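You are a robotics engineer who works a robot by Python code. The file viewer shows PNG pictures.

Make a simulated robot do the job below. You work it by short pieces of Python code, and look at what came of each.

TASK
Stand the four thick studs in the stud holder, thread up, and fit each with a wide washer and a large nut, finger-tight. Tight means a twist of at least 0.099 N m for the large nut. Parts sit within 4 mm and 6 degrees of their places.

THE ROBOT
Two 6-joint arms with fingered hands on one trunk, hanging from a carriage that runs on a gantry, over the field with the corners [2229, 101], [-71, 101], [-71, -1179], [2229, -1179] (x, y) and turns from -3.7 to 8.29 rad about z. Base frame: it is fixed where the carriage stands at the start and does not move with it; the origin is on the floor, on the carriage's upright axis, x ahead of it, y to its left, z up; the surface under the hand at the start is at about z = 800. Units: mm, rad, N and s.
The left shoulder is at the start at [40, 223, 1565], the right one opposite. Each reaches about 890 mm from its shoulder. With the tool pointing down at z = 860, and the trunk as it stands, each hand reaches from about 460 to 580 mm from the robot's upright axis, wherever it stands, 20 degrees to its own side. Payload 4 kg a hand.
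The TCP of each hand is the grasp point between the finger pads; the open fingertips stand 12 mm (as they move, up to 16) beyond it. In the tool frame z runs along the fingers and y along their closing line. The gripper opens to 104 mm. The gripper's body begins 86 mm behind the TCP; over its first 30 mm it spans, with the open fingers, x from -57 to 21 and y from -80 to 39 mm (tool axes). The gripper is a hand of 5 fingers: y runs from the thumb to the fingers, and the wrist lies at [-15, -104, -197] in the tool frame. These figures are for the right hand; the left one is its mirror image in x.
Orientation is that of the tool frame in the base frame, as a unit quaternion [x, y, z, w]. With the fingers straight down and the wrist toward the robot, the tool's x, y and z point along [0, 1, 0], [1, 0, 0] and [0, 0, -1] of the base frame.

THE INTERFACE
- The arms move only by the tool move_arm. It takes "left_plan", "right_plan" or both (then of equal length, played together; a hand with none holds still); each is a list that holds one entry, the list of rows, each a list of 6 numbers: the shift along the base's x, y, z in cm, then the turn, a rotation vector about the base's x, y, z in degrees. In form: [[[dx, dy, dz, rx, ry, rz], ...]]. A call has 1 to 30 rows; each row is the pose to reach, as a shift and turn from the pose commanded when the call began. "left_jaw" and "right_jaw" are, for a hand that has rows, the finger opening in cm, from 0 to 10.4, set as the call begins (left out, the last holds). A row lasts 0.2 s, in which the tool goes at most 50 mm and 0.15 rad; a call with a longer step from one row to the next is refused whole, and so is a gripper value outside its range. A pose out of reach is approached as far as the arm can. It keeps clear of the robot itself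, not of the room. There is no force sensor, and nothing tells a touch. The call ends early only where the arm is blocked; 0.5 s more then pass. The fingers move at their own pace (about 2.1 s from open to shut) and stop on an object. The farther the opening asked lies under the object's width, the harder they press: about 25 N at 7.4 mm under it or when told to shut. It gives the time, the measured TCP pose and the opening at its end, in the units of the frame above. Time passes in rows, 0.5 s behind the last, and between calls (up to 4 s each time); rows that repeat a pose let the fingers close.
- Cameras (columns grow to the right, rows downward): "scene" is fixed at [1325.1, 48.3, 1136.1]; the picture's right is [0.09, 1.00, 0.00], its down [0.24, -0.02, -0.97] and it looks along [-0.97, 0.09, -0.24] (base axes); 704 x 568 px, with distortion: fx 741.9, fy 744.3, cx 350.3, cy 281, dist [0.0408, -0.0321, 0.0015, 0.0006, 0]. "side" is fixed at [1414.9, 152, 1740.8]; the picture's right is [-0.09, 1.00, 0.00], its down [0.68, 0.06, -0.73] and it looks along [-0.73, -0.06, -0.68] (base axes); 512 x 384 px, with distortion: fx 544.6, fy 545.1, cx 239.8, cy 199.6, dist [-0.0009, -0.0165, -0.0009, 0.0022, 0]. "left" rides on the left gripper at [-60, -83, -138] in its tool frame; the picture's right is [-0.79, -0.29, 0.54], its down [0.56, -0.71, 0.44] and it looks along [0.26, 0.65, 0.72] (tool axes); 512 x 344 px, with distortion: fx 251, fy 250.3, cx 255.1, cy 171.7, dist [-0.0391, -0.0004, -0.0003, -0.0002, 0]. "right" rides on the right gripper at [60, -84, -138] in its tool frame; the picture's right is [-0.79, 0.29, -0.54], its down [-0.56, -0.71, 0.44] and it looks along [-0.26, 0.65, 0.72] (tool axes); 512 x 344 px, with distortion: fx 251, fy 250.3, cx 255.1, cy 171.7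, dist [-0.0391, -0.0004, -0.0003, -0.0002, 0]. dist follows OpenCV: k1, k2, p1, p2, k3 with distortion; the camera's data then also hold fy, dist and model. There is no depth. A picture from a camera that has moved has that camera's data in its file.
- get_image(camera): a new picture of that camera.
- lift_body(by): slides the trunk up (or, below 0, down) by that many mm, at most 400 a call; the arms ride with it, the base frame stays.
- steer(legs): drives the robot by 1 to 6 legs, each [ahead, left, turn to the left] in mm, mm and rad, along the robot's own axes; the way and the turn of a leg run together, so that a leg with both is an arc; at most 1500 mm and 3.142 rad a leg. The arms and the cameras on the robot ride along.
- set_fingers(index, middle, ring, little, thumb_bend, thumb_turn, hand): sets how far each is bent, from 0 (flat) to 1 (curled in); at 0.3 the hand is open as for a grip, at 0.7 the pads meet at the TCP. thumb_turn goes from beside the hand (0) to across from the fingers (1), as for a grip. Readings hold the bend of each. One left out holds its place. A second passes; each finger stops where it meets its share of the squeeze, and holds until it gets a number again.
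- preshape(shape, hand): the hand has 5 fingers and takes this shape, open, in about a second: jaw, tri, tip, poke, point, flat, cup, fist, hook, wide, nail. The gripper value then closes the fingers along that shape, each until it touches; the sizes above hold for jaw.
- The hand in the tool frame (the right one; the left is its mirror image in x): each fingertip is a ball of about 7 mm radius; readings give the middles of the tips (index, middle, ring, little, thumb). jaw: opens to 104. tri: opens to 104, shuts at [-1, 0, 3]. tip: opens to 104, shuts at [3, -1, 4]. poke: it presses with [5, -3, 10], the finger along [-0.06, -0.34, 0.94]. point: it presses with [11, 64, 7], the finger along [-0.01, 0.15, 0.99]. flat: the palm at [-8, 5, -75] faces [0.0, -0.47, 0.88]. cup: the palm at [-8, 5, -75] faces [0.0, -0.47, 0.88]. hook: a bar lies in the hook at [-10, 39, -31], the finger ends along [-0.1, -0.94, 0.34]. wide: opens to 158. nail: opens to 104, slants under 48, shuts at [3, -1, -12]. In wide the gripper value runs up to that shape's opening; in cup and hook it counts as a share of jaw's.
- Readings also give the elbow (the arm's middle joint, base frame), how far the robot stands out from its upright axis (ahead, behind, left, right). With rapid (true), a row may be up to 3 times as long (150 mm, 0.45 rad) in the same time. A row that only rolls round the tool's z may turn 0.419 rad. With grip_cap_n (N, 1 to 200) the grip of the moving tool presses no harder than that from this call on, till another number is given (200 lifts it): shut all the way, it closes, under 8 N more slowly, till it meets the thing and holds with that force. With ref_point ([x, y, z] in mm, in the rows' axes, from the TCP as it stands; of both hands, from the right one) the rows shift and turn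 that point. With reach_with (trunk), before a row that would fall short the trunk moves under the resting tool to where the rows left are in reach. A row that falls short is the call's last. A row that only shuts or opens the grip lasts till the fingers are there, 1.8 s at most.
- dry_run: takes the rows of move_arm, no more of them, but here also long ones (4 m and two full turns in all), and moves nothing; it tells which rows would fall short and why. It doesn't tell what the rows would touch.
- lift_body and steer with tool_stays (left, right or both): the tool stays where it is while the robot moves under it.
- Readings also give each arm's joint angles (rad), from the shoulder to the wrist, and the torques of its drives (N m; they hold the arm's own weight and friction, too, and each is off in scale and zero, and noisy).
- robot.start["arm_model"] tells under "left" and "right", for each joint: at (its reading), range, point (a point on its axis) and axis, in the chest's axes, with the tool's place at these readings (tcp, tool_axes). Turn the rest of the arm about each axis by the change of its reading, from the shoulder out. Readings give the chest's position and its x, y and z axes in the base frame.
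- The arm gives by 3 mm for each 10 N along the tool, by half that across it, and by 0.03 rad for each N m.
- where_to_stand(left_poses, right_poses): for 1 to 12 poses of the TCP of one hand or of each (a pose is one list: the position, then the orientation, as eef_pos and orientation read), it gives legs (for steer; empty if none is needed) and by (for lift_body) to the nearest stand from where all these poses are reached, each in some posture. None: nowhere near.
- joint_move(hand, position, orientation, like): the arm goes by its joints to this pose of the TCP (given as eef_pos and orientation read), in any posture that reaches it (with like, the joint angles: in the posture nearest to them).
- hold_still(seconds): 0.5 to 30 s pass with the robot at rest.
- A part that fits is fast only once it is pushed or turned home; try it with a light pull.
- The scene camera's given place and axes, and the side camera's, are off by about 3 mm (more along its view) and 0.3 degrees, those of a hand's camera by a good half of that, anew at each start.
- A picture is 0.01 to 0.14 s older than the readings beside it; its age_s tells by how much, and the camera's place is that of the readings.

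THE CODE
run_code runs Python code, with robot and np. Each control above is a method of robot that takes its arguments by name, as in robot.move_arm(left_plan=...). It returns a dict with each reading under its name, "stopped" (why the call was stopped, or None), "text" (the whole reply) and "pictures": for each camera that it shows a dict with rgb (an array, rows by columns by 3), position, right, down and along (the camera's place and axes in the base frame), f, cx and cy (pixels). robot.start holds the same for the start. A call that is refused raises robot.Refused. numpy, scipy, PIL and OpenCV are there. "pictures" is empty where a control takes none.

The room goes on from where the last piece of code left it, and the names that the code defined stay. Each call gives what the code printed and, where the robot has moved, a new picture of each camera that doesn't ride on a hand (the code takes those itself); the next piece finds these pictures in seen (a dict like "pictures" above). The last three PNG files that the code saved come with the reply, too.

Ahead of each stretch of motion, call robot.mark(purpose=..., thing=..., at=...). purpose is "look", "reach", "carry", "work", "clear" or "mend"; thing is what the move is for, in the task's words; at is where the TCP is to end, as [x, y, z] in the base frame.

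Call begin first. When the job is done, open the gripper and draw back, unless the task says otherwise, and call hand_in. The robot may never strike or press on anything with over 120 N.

Request:
begin()

```text
The code runs in /workdir/runs/start0.
t: 0.0
left_eef_pos: [590.8, 254.6, 1008.8]
left_orientation: [0.707, 0.707, 0.0, 0.0]
left_gripper_width: 103.4
left_shape: jaw
left_bend: [0.3, 0.3, 0.3, 0.3, 0.3, 0.98]
left_fingertips: [[-10.6, 57.6, 2.8], [10.3, 59.3, 3.9], [31.1, 59.3, 0.0], [55.3, 55.1, -18.1], [0.3, -58.8, 2.0]]
left_joint angles: [0.325, -0.033, 0.0, 1.206, -0.04, -0.885, 0.016]
left_joint torques: [13.61, 2.03, -1.23, 7.73, -0.81, 0.67, -0.19]
left_elbow: [176.7, 214.5, 1246.9]
right_eef_pos: [606.9, -140.1, 1008.4]
right_orientation: [0.707, 0.707, 0.0, 0.0]
right_gripper_width: 103.6
right_shape: jaw
right_bend: [0.3, 0.3, 0.3, 0.3, 0.3, 0.98]
right_fingertips: [[11.3, 57.6, 3.4], [-10.2, 59.1, 3.2], [-31.3, 58.7, 0.3], [-55.9, 55.0, -17.8], [0.1, -58.5, 1.8]]
right_joint angles: [0.389, -0.25, 0.0, 1.042, -0.339, -0.806, 0.175]
right_joint torques: [17.32, -4.1, -0.09, 9.53, -0.95, 0.89, 0.14]
right_elbow: [195.1, -137.6, 1268.5]
trunk travel left (down, up): [-738.0, 62.0]
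robot x, y, heading: [1.9, -0.0, 0.0]
stands out: [683.0, 94.0, 317.0, 291.0]
chest position: [-0.4, 0.3, 1564.6]
chest axes: [[1.0, 0.0, 0.0], [0.0, 1.0, 0.0], [0.0, 0.0, 1.0]]
at 0 s; pictures: scene, side
```

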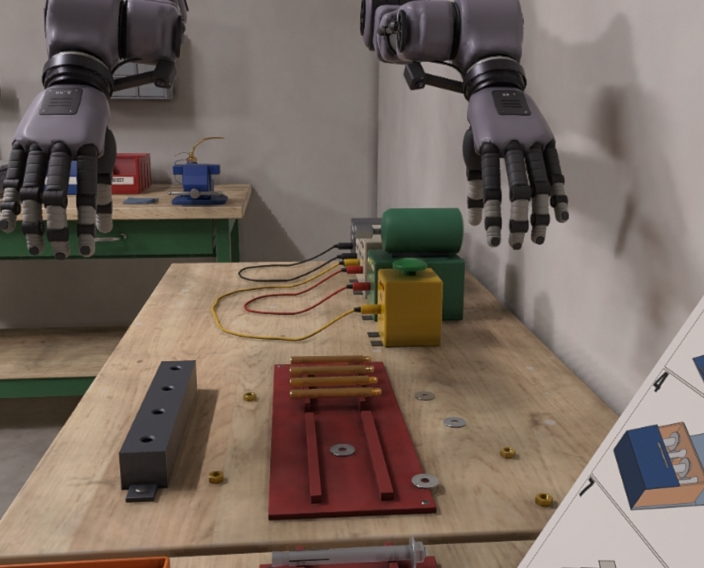

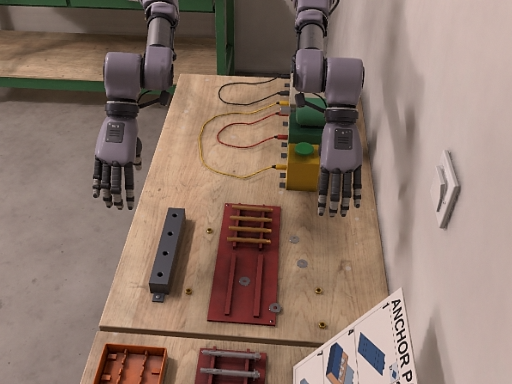

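```python
import numpy as np, cv2, pickle
from PIL import Image
print(robot.start.keys())
print(robot.start['arm_model'])
P={}
for c in ['scene','side','left','right']:
    r=robot.get_image(camera=c)
    P[c]=r['pictures'][c]
    print(c,{k:v for k,v in P[c].items() if k!='rgb'})
def save(im,name,scale=1,box=None):
    if box is not None:
        im=im[box[1]:box[3],box[0]:box[2]]
    im=cv2.resize(im,None,fx=scale,fy=scale,interpolation=cv2.INTER_CUBIC)
    Image.fromarray(im).save(name)
save(P['scene']['rgb'],'a.png',3,(100,330,600,568))
save(P['left']['rgb'],'b.png',2)
save(P['right']['rgb'],'c.png',2)
```

```text
dict_keys(['stopped', 'text', 't', 'left_eef_pos', 'left_orientation', 'left_gripper_width', 'left_shape', 'left_bend', 'left_fingertips', 'left_joint angles', 'left_joint torques', 'left_elbow', 'right_eef_pos', 'right_orientation', 'right_gripper_width', 'right_shape', 'right_bend', 'right_fingertips', 'right_joint angles', 'right_joint torques', 'right_elbow', 'trunk travel left (down, up)', 'robot x, y, heading', 'stands out', 'chest position', 'chest axes', 'pictures', 'arm_model'])
{'left': {'at': [0.32481, -0.03264, 0.0, 1.20567, -0.03997, -0.88488, 0.01501], 'range': [[-1.15192, 2.96706], [-0.40143, 2.56563], [0.0, 0.0], [0.03491, 2.51327], [-2.86234, 2.86234], [-2.00713, 2.00713], [-3.00197, 3.00197]], 'point': [[40.0, 152.4, 0.0], [40.0, 223.0, 0.0], [72.9, 219.6, -97.8], [178.5, 211.7, -316.3], [276.0, 209.7, -350.5], [486.6, 269.8, -358.4], [519.7, 269.8, -402.3]], 'axis': [[0.0, -1.0, 0.0], [0.9477, 0.0, 0.3191], [0.0, 0.0, 0.0], [-0.0104, -0.9995, 0.031], [-0.9991, 0.0117, 0.0402], [-0.012, -0.9999, -0.009], [-0.6018, 0.0, 0.7987]], 'slides': [False, False, False, False, False, False, False], 'tcp': [591.0, 254.8, -555.6], 'tool_axes': [[0.0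, 1.0, -0.0001], [1.0, 0.0, 0.0], [0.0, -0.0001, -1.0]]}, 'right': {'at': [0.38921, -0.25045, 0.0, 1.04126, -0.33859, -0.80599, 0.17436], 'range': [[-1.15192, 2.96706], [-0.40143, 2.56563], [0.0, 0.0], [0.03491, 2.51327], [-2.86234, 2.86234], [-2.00713, 2.00713], [-3.00197, 3.00197]], 'point': [[40.0, -152.3, 0.0], [40.0, -223.0, 0.0], [77.9, -197.4, -92.5], [194.5, -137.7, -297.0], [287.2, -118.9, -338.6], [502.6, -154.2, -358.4], [535.7, -154.2, -402.3]], 'axis': [[0.0, -1.0, 0.0], [-0.9252, 0.0, -0.3794], [0.0, 0.0, 0.0], [0.094, -0.9688, -0.2293], [0.9842, 0.1252, -0.1253], [0.1386, -0.9848, 0.1043], [0.6019, 0.0001, -0.7986]], 'slides': [False, False, False, False, False, False, False], 'tcp': [607.1, -139.2, -555.6], 'tool_axes': [[-0.0001, 1.0, 0.0], [1.0, 0.0001, 0.0], [0.0, 0.0, -1.0]]}}
scene {'position': array([1325.1,   48.3, 1136.1]), 'right': array([0.0878, 0.9961, 0.    ]), 'down': array([ 0.2393, -0.0211, -0.9707]), 'along': array([-0.967 ,  0.0852, -0.2402]), 'f': 741.9, 'cx': 350.3, 'cy': 281.0, 'fy': 744.3, 'dist': array([ 0.0408, -0.0321,  0.0015,  0.0006,  0.    ]), 'model': 'radial', 'age_s': 0.039}
side {'position': array([1414.9,  152. , 1740.8]), 'right': array([-0.0872,  0.9962,  0.    ]), 'down': array([ 0.6789,  0.0594, -0.7319]), 'along': array([-0.7291, -0.0638, -0.6814]), 'f': 544.6, 'cx': 239.8, 'cy': 199.6, 'fy': 545.1, 'dist': array([-0.0009, -0.0165, -0.0009,  0.0022,  0.    ]), 'model': 'radial', 'age_s': 0.02}
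left {'position': array([ 506.3,  194.9, 1147.5]), 'right': array([-0.2887, -0.7897, -0.5414]), 'down': array([-0.7075,  0.5569, -0.4352]), 'along': array([ 0.6452,  0.2574, -0.7194]), 'f': 251.0, 'cx': 255.1, 'cy': 171.7, 'fy': 250.3, 'dist': array([-0.0391, -0.0004, -0.0003, -0.0002,  0.    ]), 'model': 'radial', 'age_s': 0.04}
right {'position': array([ 523.6,  -79.4, 1148. ]), 'right': array([ 0.2877, -0.7885,  0.5436]), 'down': array([-0.7052, -0.5585, -0.4369]), 'along': array([ 0.6481, -0.2577, -0.7167]), 'f': 251.0, 'cx': 255.1, 'cy': 171.7, 'fy': 250.3, 'dist': array([-0.0391, -0.0004, -0.0003, -0.0002,  0.    ]), 'model': 'radial', 'age_s': 0.047}
at 0 s; pictures: a.png, b.png, c.png
```

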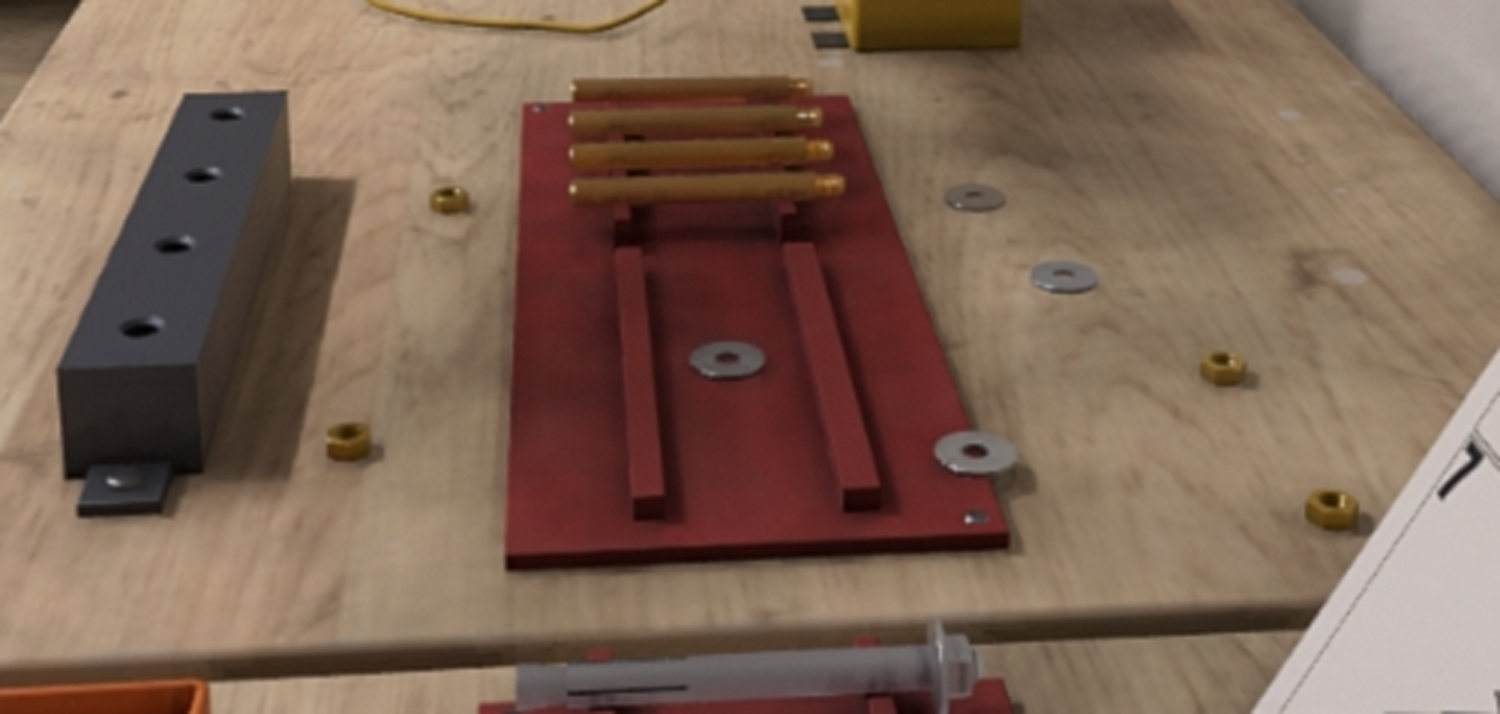

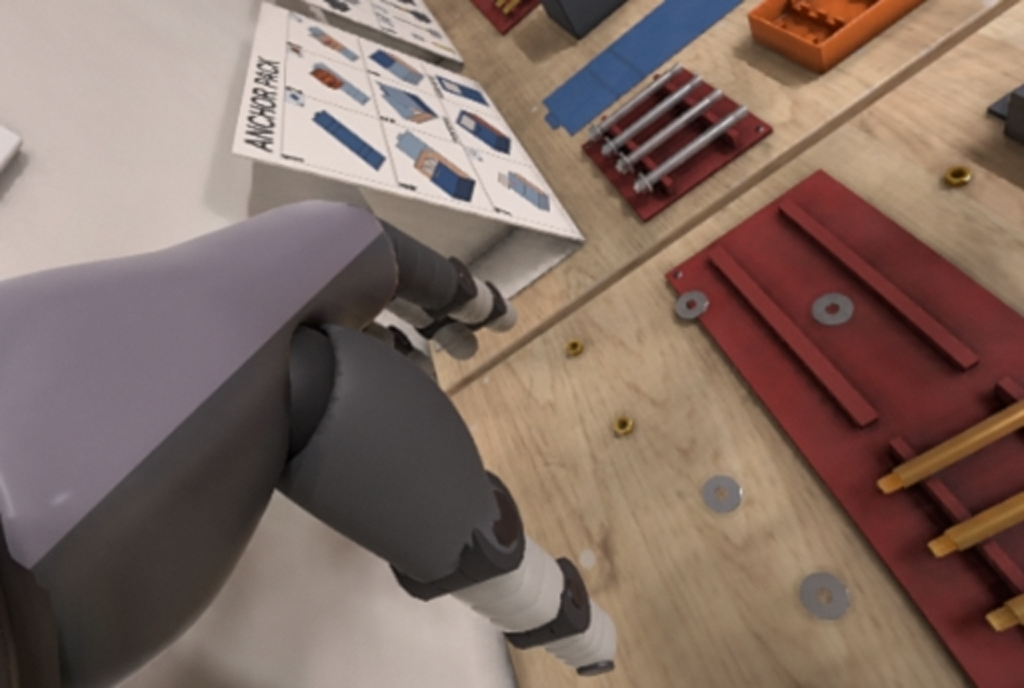

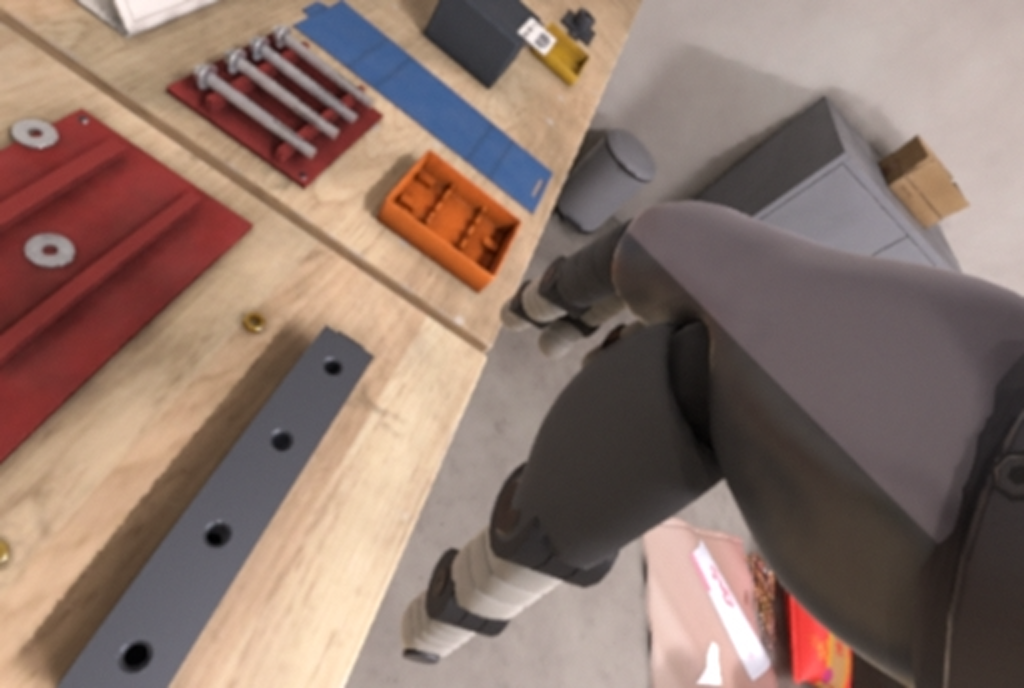

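```python
from scipy.spatial.transform import Rotation as Rot
from scipy.optimize import least_squares
def grab(c,n=4):
    ims=[]
    for i in range(n):
        r=robot.get_image(camera=c); p=r['pictures'][c]; ims.append(p['rgb'].astype(np.float32))
    p=dict(p); p['rgb']=np.clip(np.mean(ims,0)+.5,0,255).astype(np.uint8); p['name']=c
    p['reading']={k:v for k,v in r.items() if k!='pictures'}
    return p
def K(p): return np.array([[p['f'],0,p['cx']],[0,p['fy'],p['cy']],[0,0,1.]])
def Rc(p):
    M=np.array([p['right'],p['down'],p['along']],float)
    u,s,vt=np.linalg.svd(M); return u@vt
def ray(p,uv):
    n=cv2.undistortPoints(np.array([[uv]],np.float64),K(p),np.array(p['dist'],float))[0,0]
    d=Rc(p).T@np.array([n[0],n[1],1]); return np.array(p['position'],float),d/np.linalg.norm(d)
def onz(p,uv,z):
    o,d=ray(p,uv); return o+d*(z-o[2])/d[2]
def proj(p,X):
    X=np.atleast_2d(np.array(X,float))
    Xc=(X-p['position'])@Rc(p).T
    uv,_=cv2.projectPoints(Xc,np.zeros(3),np.zeros(3),K(p),np.array(p['dist'],float))
    return uv[:,0] if len(X)>1 else uv[0,0]
def tri(obs):
    A=np.zeros((3,3));b=np.zeros(3)
    for p,uv in obs:
        o,d=ray(p,uv);M=np.eye(3)-np.outer(d,d);A+=M;b+=M@o
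    X=np.linalg.solve(A,b)
    X=least_squares(lambda X:np.concatenate([proj(p,X)-uv for p,uv in obs]),X).x
    return X,[np.round(proj(p,X)-uv,1) for p,uv in obs]
def crop(p,box,s,name=None,grid=20,pts=None):
    x0,y0,x1,y1=[int(v) for v in box]
    M=np.array([[s,0,-x0*s],[0,s,-y0*s]],float)
    im=cv2.warpAffine(p['rgb'],M,(int((x1-x0)*s),int((y1-y0)*s)),flags=cv2.INTER_CUBIC)
    if grid:
        for x in range((x0//grid+1)*grid,x1,grid):
            cv2.line(im,(int((x-x0)*s),0),(int((x-x0)*s),8),(0,255,255),1);cv2.putText(im,str(x),(int((x-x0)*s)-12,20),0,.4,(0,255,255),1)
        for y in range((y0//grid+1)*grid,y1,grid):
            cv2.line(im,(0,int((y-y0)*s)),(8,int((y-y0)*s)),(0,255,255),1);cv2.putText(im,str(y),(10,int((y-y0)*s)+4),0,.4,(0,255,255),1)
    if pts is not None:
        for u in np.atleast_2d(pts):
            cv2.circle(im,(int(round((u[0]-x0)*s)),int(round((u[1]-y0)*s))),2,(0,255,0),-1)
    if name: Image.fromarray(im).save(name)
    return im
P0={c:grab(c,8) for c in ['scene','side','left','right']}
print(P0['left']['reading']['t'])
crop(P0['scene'],(260,340,400,420),9,'a.png',10)
crop(P0['side'],(140,190,340,340),6,'b.png',10)
crop(P0['left'],(260,60,512,344),4,'c.png',20)
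```

```text
Traceback (most recent call last):
  File "code2", line 47, in <module>
    print(P0['left']['reading']['t'])
          ~~~~~~~~~~~~~~~~~~~~~^^^^^
KeyError: 't'
at 0 s; pictures: none, as the robot has not moved
```

```python
print(P0['left']['reading'])
crop(P0['scene'],(260,340,400,420),9,'a.png',10)
crop(P0['side'],(140,190,340,340),6,'b.png',10)
crop(P0['left'],(260,60,512,344),4,'c.png',20)
```

```text
{'stopped': None, 'text': 'taken', 'taken': ''}
at 0 s; pictures: a.png, b.png, c.png
```

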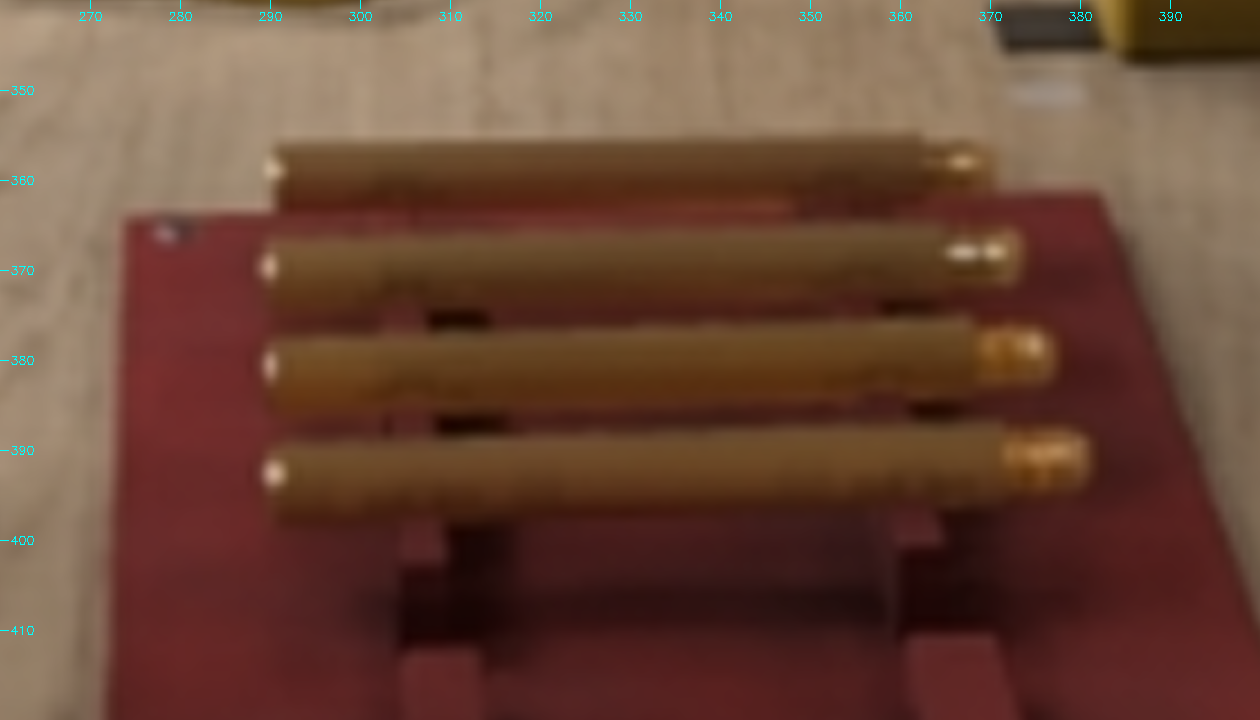

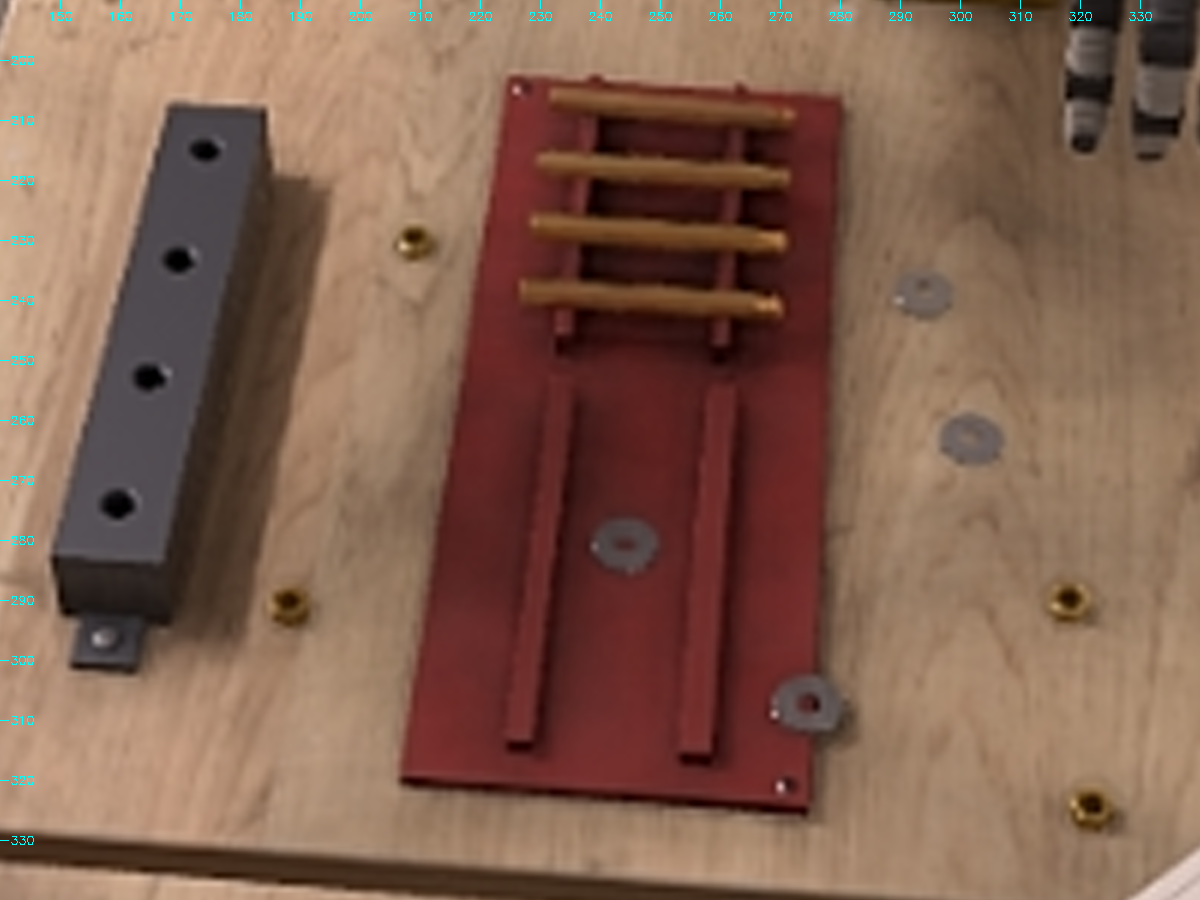

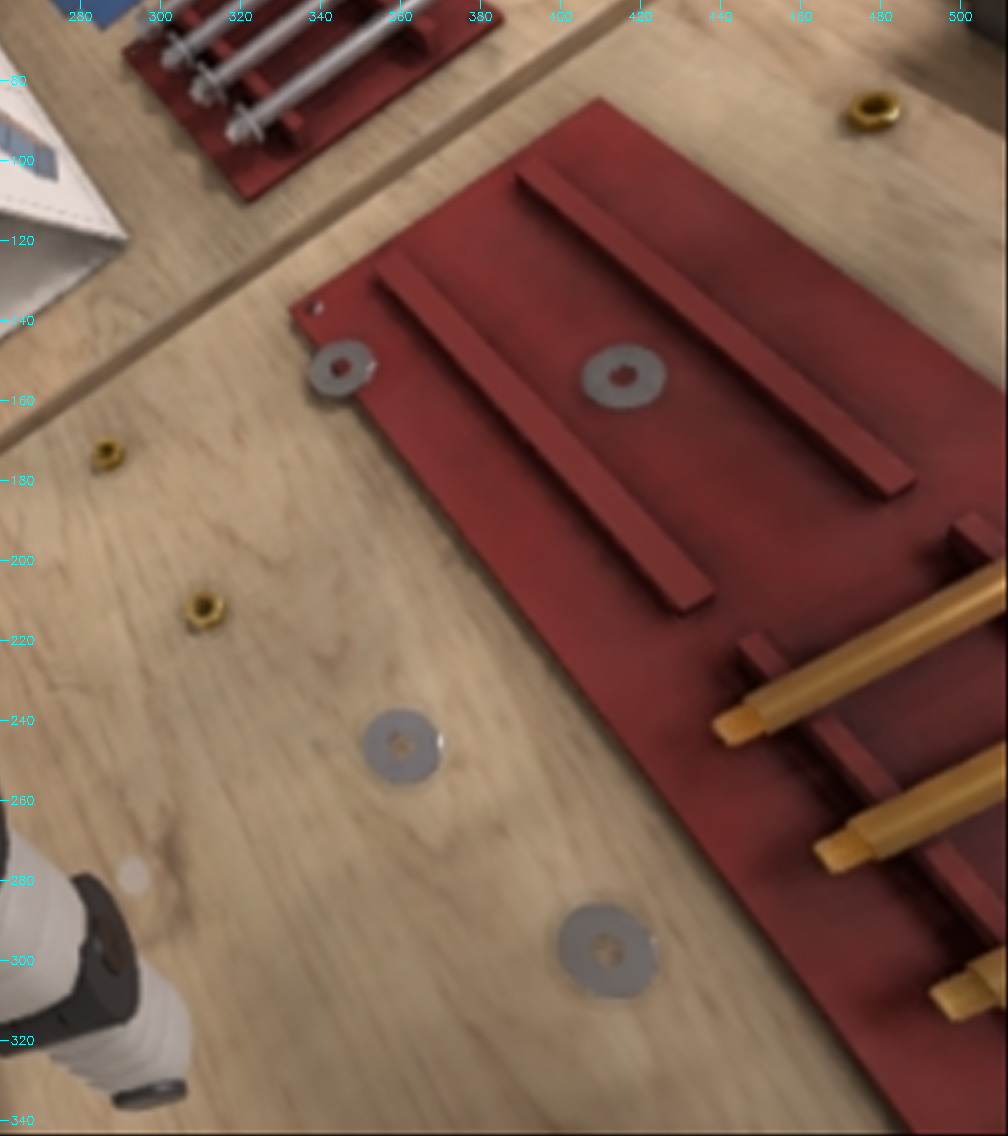

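```python
crop(P0['scene'],(110,350,330,530),6,'a.png',10)
crop(P0['scene'],(320,370,570,530),6,'b.png',10)
crop(P0['right'],(0,40,220,344),4,'c.png',20)
```

```text
at 0 s; pictures: a.png, b.png, c.png
```

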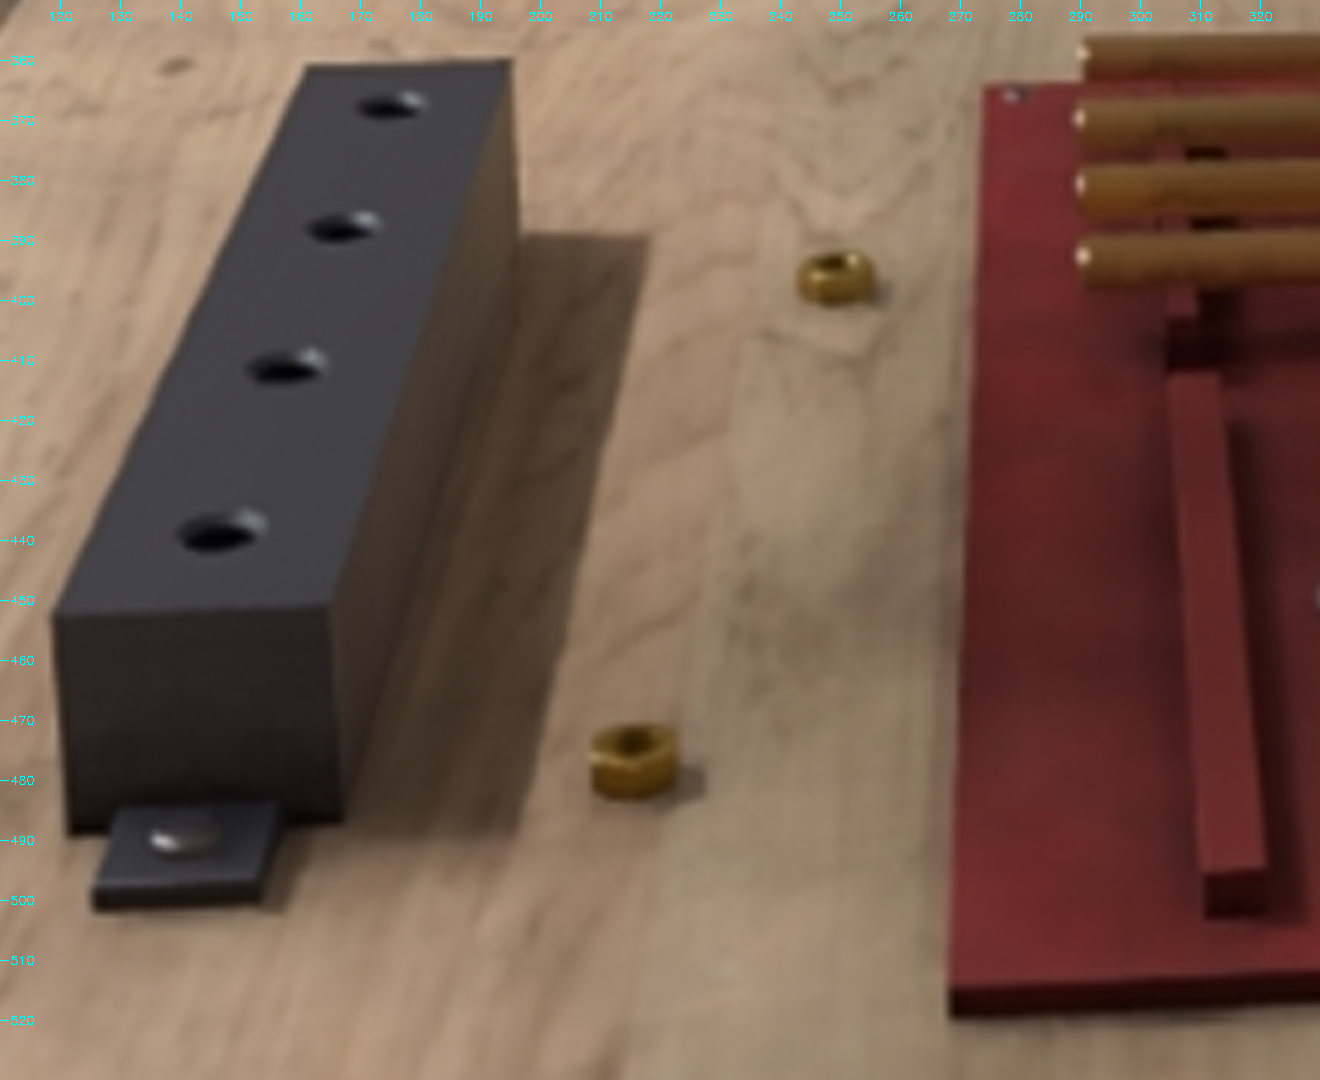

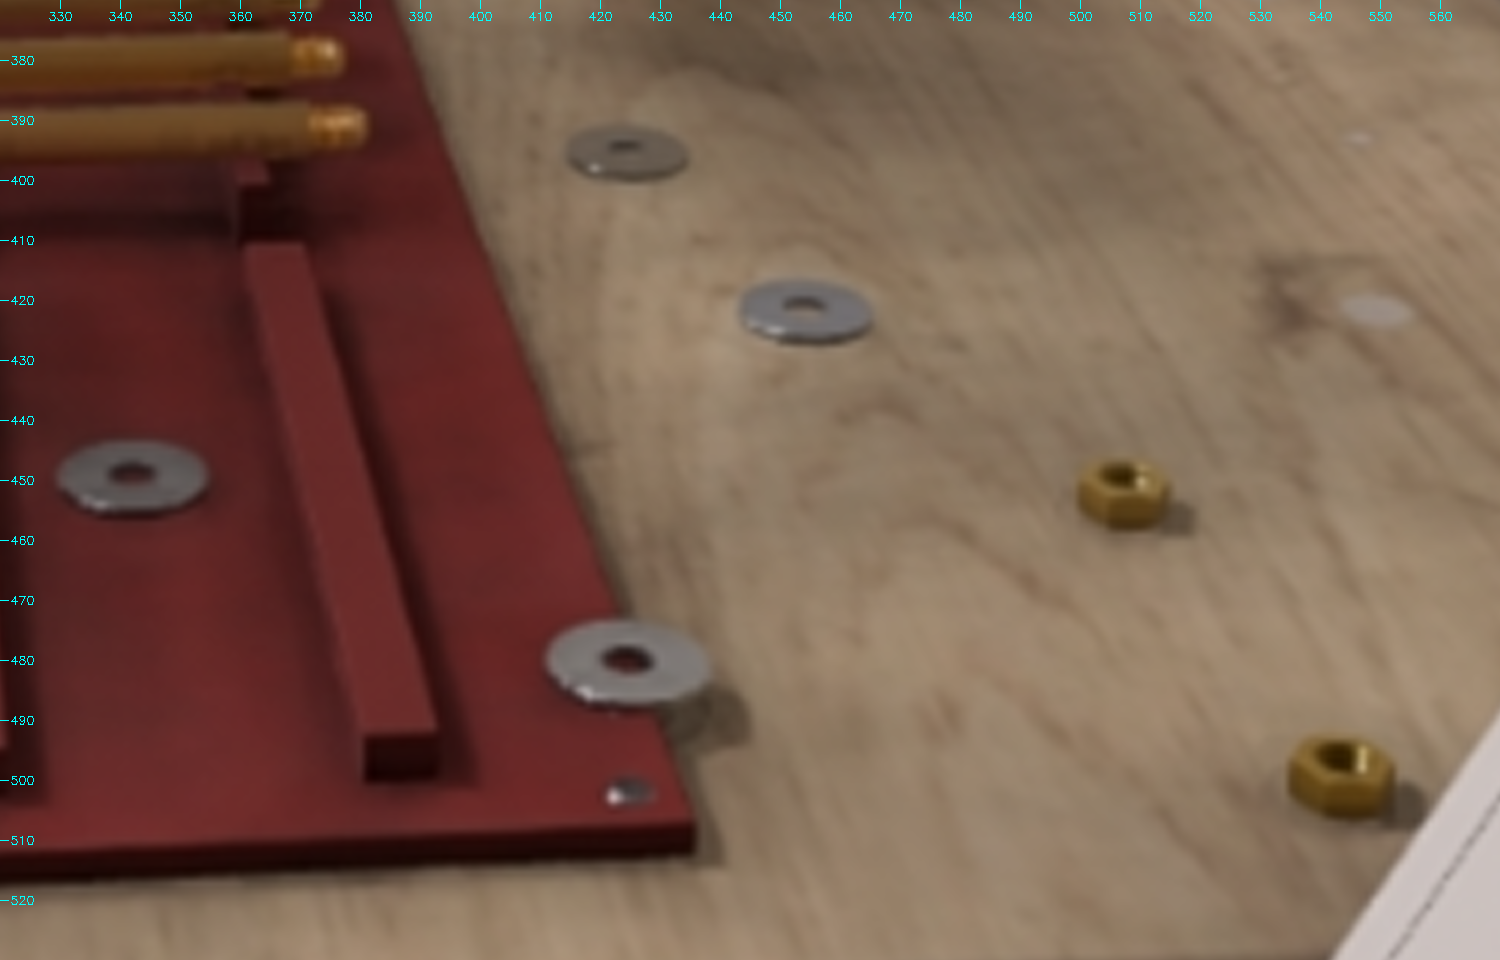

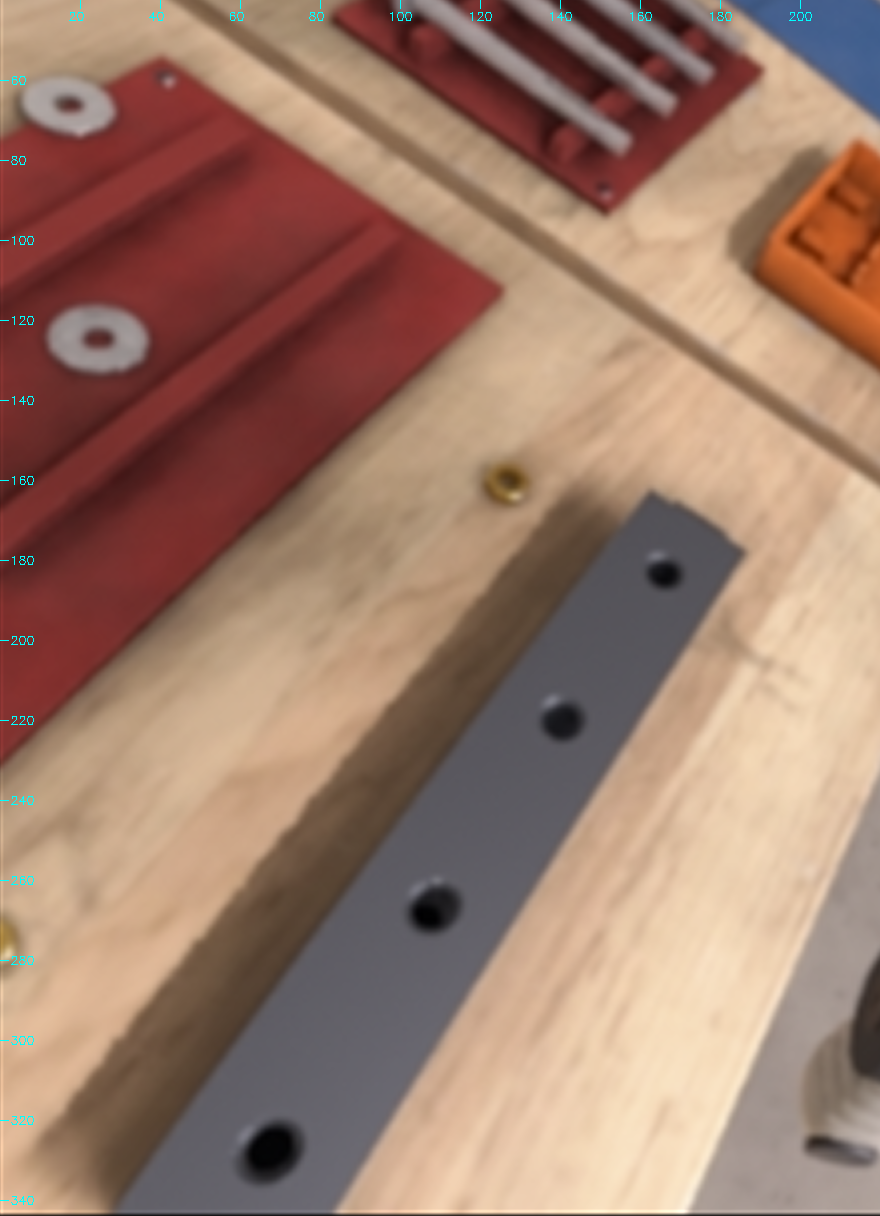

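```python
def A_(u,v): return ('scene',(110+u/6,350+v/6))
def B_(u,v): return ('scene',(320+u/6,370+v/6))
def S_(u,v): return ('scene',(260+u/9,340+v/9))
def D_(u,v): return ('side',(140+u/6,190+v/6))
def L_(u,v): return ('left',(260+u/4,60+v/4))
def R_(u,v): return ('right',(u/4,40+v/4))
OBS={
'H1':[A_(391,105),D_(205,150),R_(269,1151)],
'H2':[A_(344,226),D_(179,259),R_(433,906)],
'H3':[A_(287,367),D_(150,377),R_(562,719)],
'H4':[A_(222,531),D_(118,504),R_(664,572)],
'c1':[A_(306,67),D_(168,104)],'c2':[A_(511,59),D_(265,108)],
'c3':[A_(52,613),D_(52,556),R_(746,551)],'c4':[A_(330,602),D_(166,562),R_(652,490)],
'p1':[A_(948,986),D_(402,777),L_(600,97),R_(504,290)],
'p2':[B_(695,821),D_(809,805),L_(289,308),R_(160,57)],
'p3':[A_(984,87),D_(508,75)],'p4':[S_(1100,193),D_(842,97)],
'W1':[B_(133,474),D_(625,544),L_(624,376),R_(99,339)],
'W2':[B_(628,659),D_(808,703),L_(342,368),R_(69,104)],
'W3':[B_(806,309),D_(971,439),L_(403,746)],
'W4':[B_(628,151),D_(923,294),L_(608,950)],
'N1':[A_(634,741),D_(289,601),L_(875,105),R_(508,481)],
'N2':[A_(835,263),D_(414,238)],
'N3':[B_(1122,474),D_(1069,597),L_(204,607)],
'N4':[B_(1341,757),D_(1091,805),L_(107,452)],
'S4t':[S_(1088,457),D_(782,306),L_(720,733)],'S4b':[S_(268,484),D_(521,291)],
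'S3t':[S_(1055,351),D_(787,241),L_(823,858)],'S3b':[S_(266,379),D_(531,226)],
'S2t':[S_(1022,256),D_(790,178),L_(941,1005)],'S2b':[S_(265,276),D_(539,163)],
'S1t':[S_(993,167),D_(795,116)],'S1b':[S_(271,180),D_(551,99)],
'spot':[B_(1375,311),L_(133,876)],
}
def adj(p,d):
    q=dict(p); R=Rc(p); 
    R2=Rot.from_rotvec(np.radians(d[3:6])).as_matrix().T@R
    q['position']=np.array(p['position'])+R.T@d[:3]; q['right'],q['down'],q['along']=R2
    return q
names=list(OBS); cams=['scene','side','left','right']
X0=np.array([tri([(P0[c],np.array(u)) for c,u in OBS[n]])[0] for n in names])
def res(v):
    C={c:adj(P0[c],v[6*i:6*i+6]) for i,c in enumerate(cams)}
    X=v[24:].reshape(-1,3); r=[]
    for n,x in zip(names,X):
        for c,u in OBS[n]: r+=list((proj(C[c],x)-u)/0.35)
    for i,c in enumerate(cams):
        k=1 if i<2 else .6
        r+=list(v[6*i:6*i+3]/np.array([2,2,3.5])/k)+list(v[6*i+3:6*i+6]/.2/k)
    return np.array(r)
sol=least_squares(res,np.r_[np.zeros(24),X0.ravel()])
print(np.round(sol.x[:24].reshape(4,6),2), np.std(sol.fun))
CD={c:sol.x[6*i:6*i+6] for i,c in enumerate(cams)}
XX=dict(zip(names,sol.x[24:].reshape(-1,3)))
for n,x0 in zip(names,X0): print(n,np.round(XX[n],1),np.round(x0,1))
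```

```text
[[ 1.04 -0.98 -0.88  0.07 -0.09 -0.19]
 [-0.19 -0.05 -0.39  0.08  0.09 -0.04]
 [ 0.35 -0.54  2.24  0.05  0.02 -0.05]
 [-0.27  0.51 -1.86 -0.07  0.    0.  ]] 0.37182072151541457
H1 [514.1 -80.3 839.4] [516.1 -80.4 838.9]
H2 [573.8 -79.9 839.2] [575.7 -80.  838.7]
H3 [633.3 -80.  838.7] [635.1 -80.1 838.3]
H4 [693.  -79.9 838.4] [694.6 -80.  838.2]
c1 [489.2 -99.9 838.6] [491.4 -99.7 838.3]
c2 [488.1 -60.8 838.7] [490.3 -60.7 838.2]
c3 [717.5 -99.3 838.2] [719.1 -99.4 838.1]
c4 [717.3 -60.2 838.2] [718.9 -60.4 837.9]
p1 [776.3  30.  807.1] [777.2  29.3 806.3]
p2 [776.1 168.8 807.4] [777.2 168.1 806.2]
p3 [428.1  29.7 808.1] [430.3  29.5 807.2]
p4 [429.7 168.4 808.8] [431.6 167.9 807.3]
W1 [672.3  98.3 810.2] [673.1  97.7 808.9]
W2 [736.3 166.7 810. ] [737.3 166.1 808.8]
W3 [605.9 222.9 804.1] [605.2 222.9 801.3]
W4 [533.2 204.4 804.3] [531.6 204.6 801.1]
N1 [707.2 -18.5 808.6] [707.7 -19.2 807.7]
N2 [526.9   3.  810. ] [529.1   2.7 809.4]
N3 [681.2 257.4 808.8] [681.1 257.3 806.4]
N4 [767.4 263.4 808. ] [767.7 262.9 805.9]
S4t [564.3 149.3 824.2] [563.1 149.1 821.5]
S4b [564.4  49.2 823.9] [566.3  48.8 823.1]
S3t [529.5 149.4 824.4] [527.9 149.2 821.4]
S3b [529.1  49.2 823.5] [531.1  48.9 822.6]
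S2t [494.5 149.4 824.1] [492.4 149.2 820.9]
S2b [495.1  49.2 824.4] [497.1  48.9 823.5]
S1t [458.  149.7 823.4] [459.8 149.2 821.9]
S1b [457.6  50.3 824.2] [459.7  50.  823.2]
spot [610.4 324.7 802.6] [609.4 325.5 799.7]
at 0 s; pictures: none, as the robot has not moved
```

```python
import time
AM=robot.start['arm_model']
IDX=[0,1,3,4,5,6]
def fk(h,q,chest=(0,0,1564.6),head=0,pts=False):
    m=AM[h]; R=np.eye(3); t=np.zeros(3); PP=[]
    for i in range(7):
        p=np.array(m['point'][i]); PP.append(R@p+t)
        if i==2: continue
        a=np.array(m['axis'][i]);a=a/np.linalg.norm(a)
        Ri=Rot.from_rotvec(a*(q[i]-m['at'][i])).as_matrix()
        t=R@(p-Ri@p)+t; R=R@Ri
    T=np.array(m['tool_axes']).T
    H=Rot.from_euler('z',head).as_matrix()
    pos=H@(R@np.array(m['tcp'])+t)+chest; Ro=H@R@T
    if pts: return pos,Ro,np.array(PP)@H.T+chest
    return pos,Ro
def ik(h,pos,R,q0,chest=(0,0,1564.6),head=0):
    rg=np.array(AM[h]['range'])[IDX]
    def f(v):
        q=np.zeros(7);q[IDX]=v
        p,Ro=fk(h,q,chest,head)
        return np.r_[(p-pos),200*Rot.from_matrix(Ro@R.T).as_rotvec()]
    v0=np.clip(np.array(q0)[IDX],rg[:,0]+.021,rg[:,1]-.021)
    s=least_squares(f,v0,bounds=(rg[:,0]+.02,rg[:,1]-.02),max_nfev=60)
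    q=np.zeros(7);q[IDX]=s.x
    return q,np.linalg.norm(s.fun)
R0=np.array([[0,1,0],[1,0,0],[0,0,-1.]])
def Rx(a): return Rot.from_euler('x',a,degrees=True).as_matrix()
def Ry(a): return Rot.from_euler('y',a,degrees=True).as_matrix()
def Rz(a): return Rot.from_euler('z',a,degrees=True).as_matrix()
np.set_printoptions(precision=2,suppress=True,linewidth=160)
q0=np.array(AM['right']['at'])
for ch in [(0,0,1564.6),(0,0,1450),(100,0,1450),(100,100,1450),(200,100,1400)]:
    print('chest',ch)
    for pos in [(514,-80,920),(694,-80,920)]:
        ok=[]
        for sg in (1,-1):
            q=q0.copy(); last=None
            for a in range(0,200,10):
                q,e=ik('right',np.array(pos),Rz(sg*a)@R0,q,ch)
                if e<1: ok.append(sg*a)
        print(pos,sorted(set(ok)))
crop(P0['left'],(200,0,330,50),8,'a.png',10)
```

```text
chest (0, 0, 1564.6)
(514, -80, 920) [-30, -20, -10, 0, 10, 20, 30, 40, 50, 60, 70, 80, 90]
(694, -80, 920) []
chest (0, 0, 1450)
(514, -80, 920) [30, 40, 50, 60, 70, 80, 90, 100, 110, 120, 130, 140]
(694, -80, 920) [0, 10, 20]
chest (100, 0, 1450)
(514, -80, 920) [50, 60, 70, 80, 90, 100, 110, 120]
(694, -80, 920) [0, 10, 20, 30, 40, 50, 60, 70, 80, 90]
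chest (100, 100, 1450)
(514, -80, 920) [-10, 0, 10, 20, 30, 40, 50, 60, 70, 80, 90, 100, 110]
(694, -80, 920) [-90, -80, -70, -60, -50, -40, -30, -20, -10, 0, 10, 20, 30, 40, 50, 60, 70, 80, 90]
chest (200, 100, 1400)
(514, -80, 920) [20, 30, 40, 50, 60, 70, 80, 90, 100]
(694, -80, 920) [-120, -20, -10, 0, 10, 20, 30, 40, 50, 60, 70, 80, 90, 100, 110]
at 0 s; pictures: a.png
```

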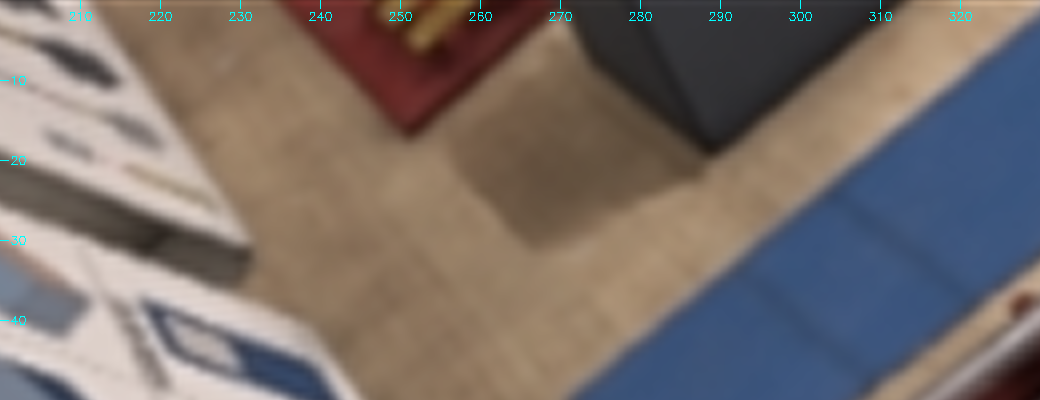

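```python
print(onz(P0['left'],(252,5),815), onz(P0['left'],(251,17),806))
def rodr(a,t):
    Kx=np.array([[0,-a[2],a[1]],[a[2],0,-a[0]],[-a[1],a[0],0]]); return np.eye(3)+np.sin(t)*Kx+(1-np.cos(t))*Kx@Kx
MM={}
for h in AM:
    m=AM[h]; ax=np.array(m['axis'])[IDX]; ax/=np.linalg.norm(ax,axis=1)[:,None]
    MM[h]=(np.array(m['point'])[IDX],ax,np.array(m['at'])[IDX],np.array(m['range'])[IDX],np.array(m['tcp']),np.array(m['tool_axes']).T)
def fkj(h,v):
    Pp,ax,at,rg,tcp,T=MM[h]; R=np.eye(3);t=np.zeros(3);ps=[];as_=[]
    for i in range(6):
        ps.append(R@Pp[i]+t);as_.append(R@ax[i])
        Ri=rodr(ax[i],v[i]-at[i]); t=R@(Pp[i]-Ri@Pp[i])+t;R=R@Ri
    p=R@tcp+t; ps=np.array(ps);as_=np.array(as_)
    J=np.vstack([np.cross(as_,p-ps).T,200*as_.T])
    return p,R@T,J,ps
def rv(M): return cv2.Rodrigues(np.ascontiguousarray(M))[0].ravel()
def ikf(h,pos,R,v,chest=(0,0,1564.6),head=0,it=25,mg=.04):
    H=rodr([0,0,1.],head); pos=H.T@(np.array(pos,float)-chest); R=H.T@R
    rg=MM[h][3]; v=np.array(v,float)
    for k in range(it):
        p,Ro,J,_=fkj(h,v); e=np.r_[pos-p,200*rv(R@Ro.T)]
        n=np.linalg.norm(e)
        if n<.2: break
        d=np.linalg.solve(J.T@J+20*np.eye(6),J.T@e); m=np.abs(d).max()
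        if m>.4:d*=.4/m
        v=np.clip(v+d,rg[:,0]+mg,rg[:,1]-mg)
    return v,n
v0R=MM['right'][2].copy(); v0L=MM['left'][2].copy()
def yawrange(h,pos,chest,start=40,head=0,step=10):
    v,e=ikf(h,pos,Rz(start)@R0,MM[h][2],chest,head,60)
    if e>1: return None
    out=[]
    for sg in(-1,1):
        w=v.copy();a=start
        while abs(a-start)<300:
            w2,e=ikf(h,pos,Rz(a+sg*step)@R0,w,chest,head)
            if e>1 or np.abs(w2-w).max()>.6: break
            w=w2;a+=sg*step
        out.append(a)
    return out
t=time.time()
for dz in (700,640,580,520):
    print('dz',dz)
    for y in (-500,-400,-300,-200,-100,0,100):
        print(y,[yawrange('right',(x,y,1564.6-dz),(0,0,1564.6)) for x in (250,300,350,400,450,500,550,600)])
print(time.time()-t)
```

```text
[1404.49  107.13  815.  ] [1360.19  133.23  806.  ]
dz 700
-500 [[-190, 80], [-160, 60], [-130, 40], None, None, None, None, None]
-400 [[-170, 150], [-170, 150], [-160, 90], [-120, 70], [-100, 40], None, None, None]
-300 [[-160, 160], [-160, 160], [-160, 160], [-130, 100], [-100, 70], [-70, 50], None, None]
-200 [[-150, 170], [-150, 170], [-150, 170], [-120, 120], [-90, 90], [-60, 60], None, None]
-100 [[20, 170], [10, 180], [-20, 160], [-30, 120], [-60, 90], [-40, 60], None, None]
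0 [None, None, None, None, None, [30, 50], None, None]
100 [None, None, None, None, None, None, None, None]
dz 640
-500 [[-180, 150], [-180, 140], [-170, 80], [-140, 60], [-120, 40], None, None, None]
-400 [[-170, 160], [-170, 160], [-170, 150], [-170, 110], [-130, 80], [-100, 50], None, None]
-300 [[-160, 150], [-160, 150], [-160, 160], [-160, 160], [-140, 110], [-110, 80], [-80, 50], None]
-200 [[-40, 150], [-50, 170], [-80, 170], [-150, 170], [-130, 130], [-100, 90], [-70, 70], [-40, 40]]
-100 [[40, 150], [30, 170], [30, 180], [20, 190], [10, 130], [-20, 100], [-50, 70], [-20, 40]]
0 [None, None, None, None, None, None, [40, 60], None]
100 [None, None, None, None, None, None, None, None]
dz 580
-500 [[-150, 150], [-160, 140], [-180, 150], [-180, 100], [-140, 70], [-120, 50], None, None]
-400 [[-140, 140], [-140, 130], [-140, 130], [-160, 140], [-170, 120], [-130, 80], [-100, 60], None]
-300 [[-140, 130], [-140, 120], [-140, 120], [-150, 130], [-160, 160], [-140, 110], [-110, 80], [-80, 50]]
-200 [[-10, 120], [-10, 120], [-20, 120], [-40, 130], [-150, 170], [-130, 130], [-100, 90], [-70, 70]]
-100 [None, None, [40, 130], [40, 150], [30, 180], [10, 130], [0, 90], [-50, 70]]
0 [None, None, None, None, None, None, None, [40, 60]]
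100 [None, None, None, None, None, None, None, None]
dz 520
-500 [[40, 140], [-130, 130], [-130, 120], [-140, 120], [-170, 100], [-140, 70], [-110, 50], None]
-400 [[-120, 130], [-120, 120], [-120, 120], [-130, 110], [-140, 110], [-160, 110], [-130, 80], [-100, 50]]
-300 [[-130, 120], [-120, 120], [-120, 110], [-120, 110], [-130, 110], [-160, 160], [-130, 100], [-100, 70]]
-200 [[10, 110], [0, 100], [0, 100], [-10, 100], [-20, 110], [-150, 130], [-120, 120], [-90, 90]]
-100 [None, None, None, None, [40, 120], [30, 160], [20, 120], [0, 90]]
0 [None, None, None, None, None, None, None, None]
100 [None, None, None, None, None, None, None, None]
3.3786065578460693
at 0 s; pictures: none, as the robot has not moved
```

```python
C0={c:adj(P0[c],CD[c]) for c in cams}
crop(P0['side'],(150,40,420,200),5,'a.png',10)
crop(P0['scene'],(300,180,560,360),5,'b.png',10)
crop(P0['side'],(250,230,512,384),5,'c.png',10)
for u in [(177,75),(100,328),(375,200),(385,290),(365,130),(300,347)]: print('side',u,onz(C0['side'],u,801))
for u in [(171,264),(0,515),(470,275),(615,412)]: print('scene',u,onz(C0['scene'],u,801))
print('rail top', tri([(C0['scene'],np.array(S_(422,562)[1])),(C0['side'],np.array(D_(564,334)[1]))]),tri([(C0['scene'],np.array(S_(920,543)[1])),(C0['side'],np.array(D_(721,347)[1])),(C0['left'],np.array(L_(750,640)[1]))]))
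print('low rail', tri([(C0['scene'],np.array(A_(1234,869)[1])),(C0['side'],np.array(D_(520,740)[1]))]),tri([(C0['scene'],np.array(B_(400,733)[1])),(C0['side'],np.array(D_(697,753)[1])),(C0['left'],np.array(L_(386,262)[1]))]))
print('poster',onz(C0['left'],(292,120),801))
```

```text
side (177, 75) [-188.02 -198.31  801.  ]
side (100, 328) [ 812.02 -183.64  801.  ]
side (375, 200) [377.86 406.84 801.  ]
side (385, 290) [663.67 401.43 801.  ]
side (365, 130) [ 74.96 406.01 801.  ]
side (300, 347) [819.88 220.13 801.  ]
scene (171, 264) [-209.87 -192.3   801.  ]
scene (0, 515) [ 747.02 -191.19  801.  ]
scene (470, 275) [-66.82 405.41 801.  ]
scene (615, 412) [587.03 407.07 801.  ]
rail top (array([582.1 ,  67.34, 820.7 ]), [array([0.1, 0. ]), array([-0.1, -0. ])]) (array([581.68, 127.21, 820.64]), [array([0.3, 0.3]), array([-0. , -0.6]), array([ 0.1, -0.2])])
low rail (array([763.87,  69.4 , 815.64]), [array([0.1, 0. ]), array([-0.1, -0. ])]) (array([762.75, 129.47, 814.66]), [array([0.2, 0.1]), array([-0.2, -0.2]), array([ 0.1, -0.1])])
poster [872.93 207.   801.  ]
at 0 s; pictures: a.png, b.png, c.png
```

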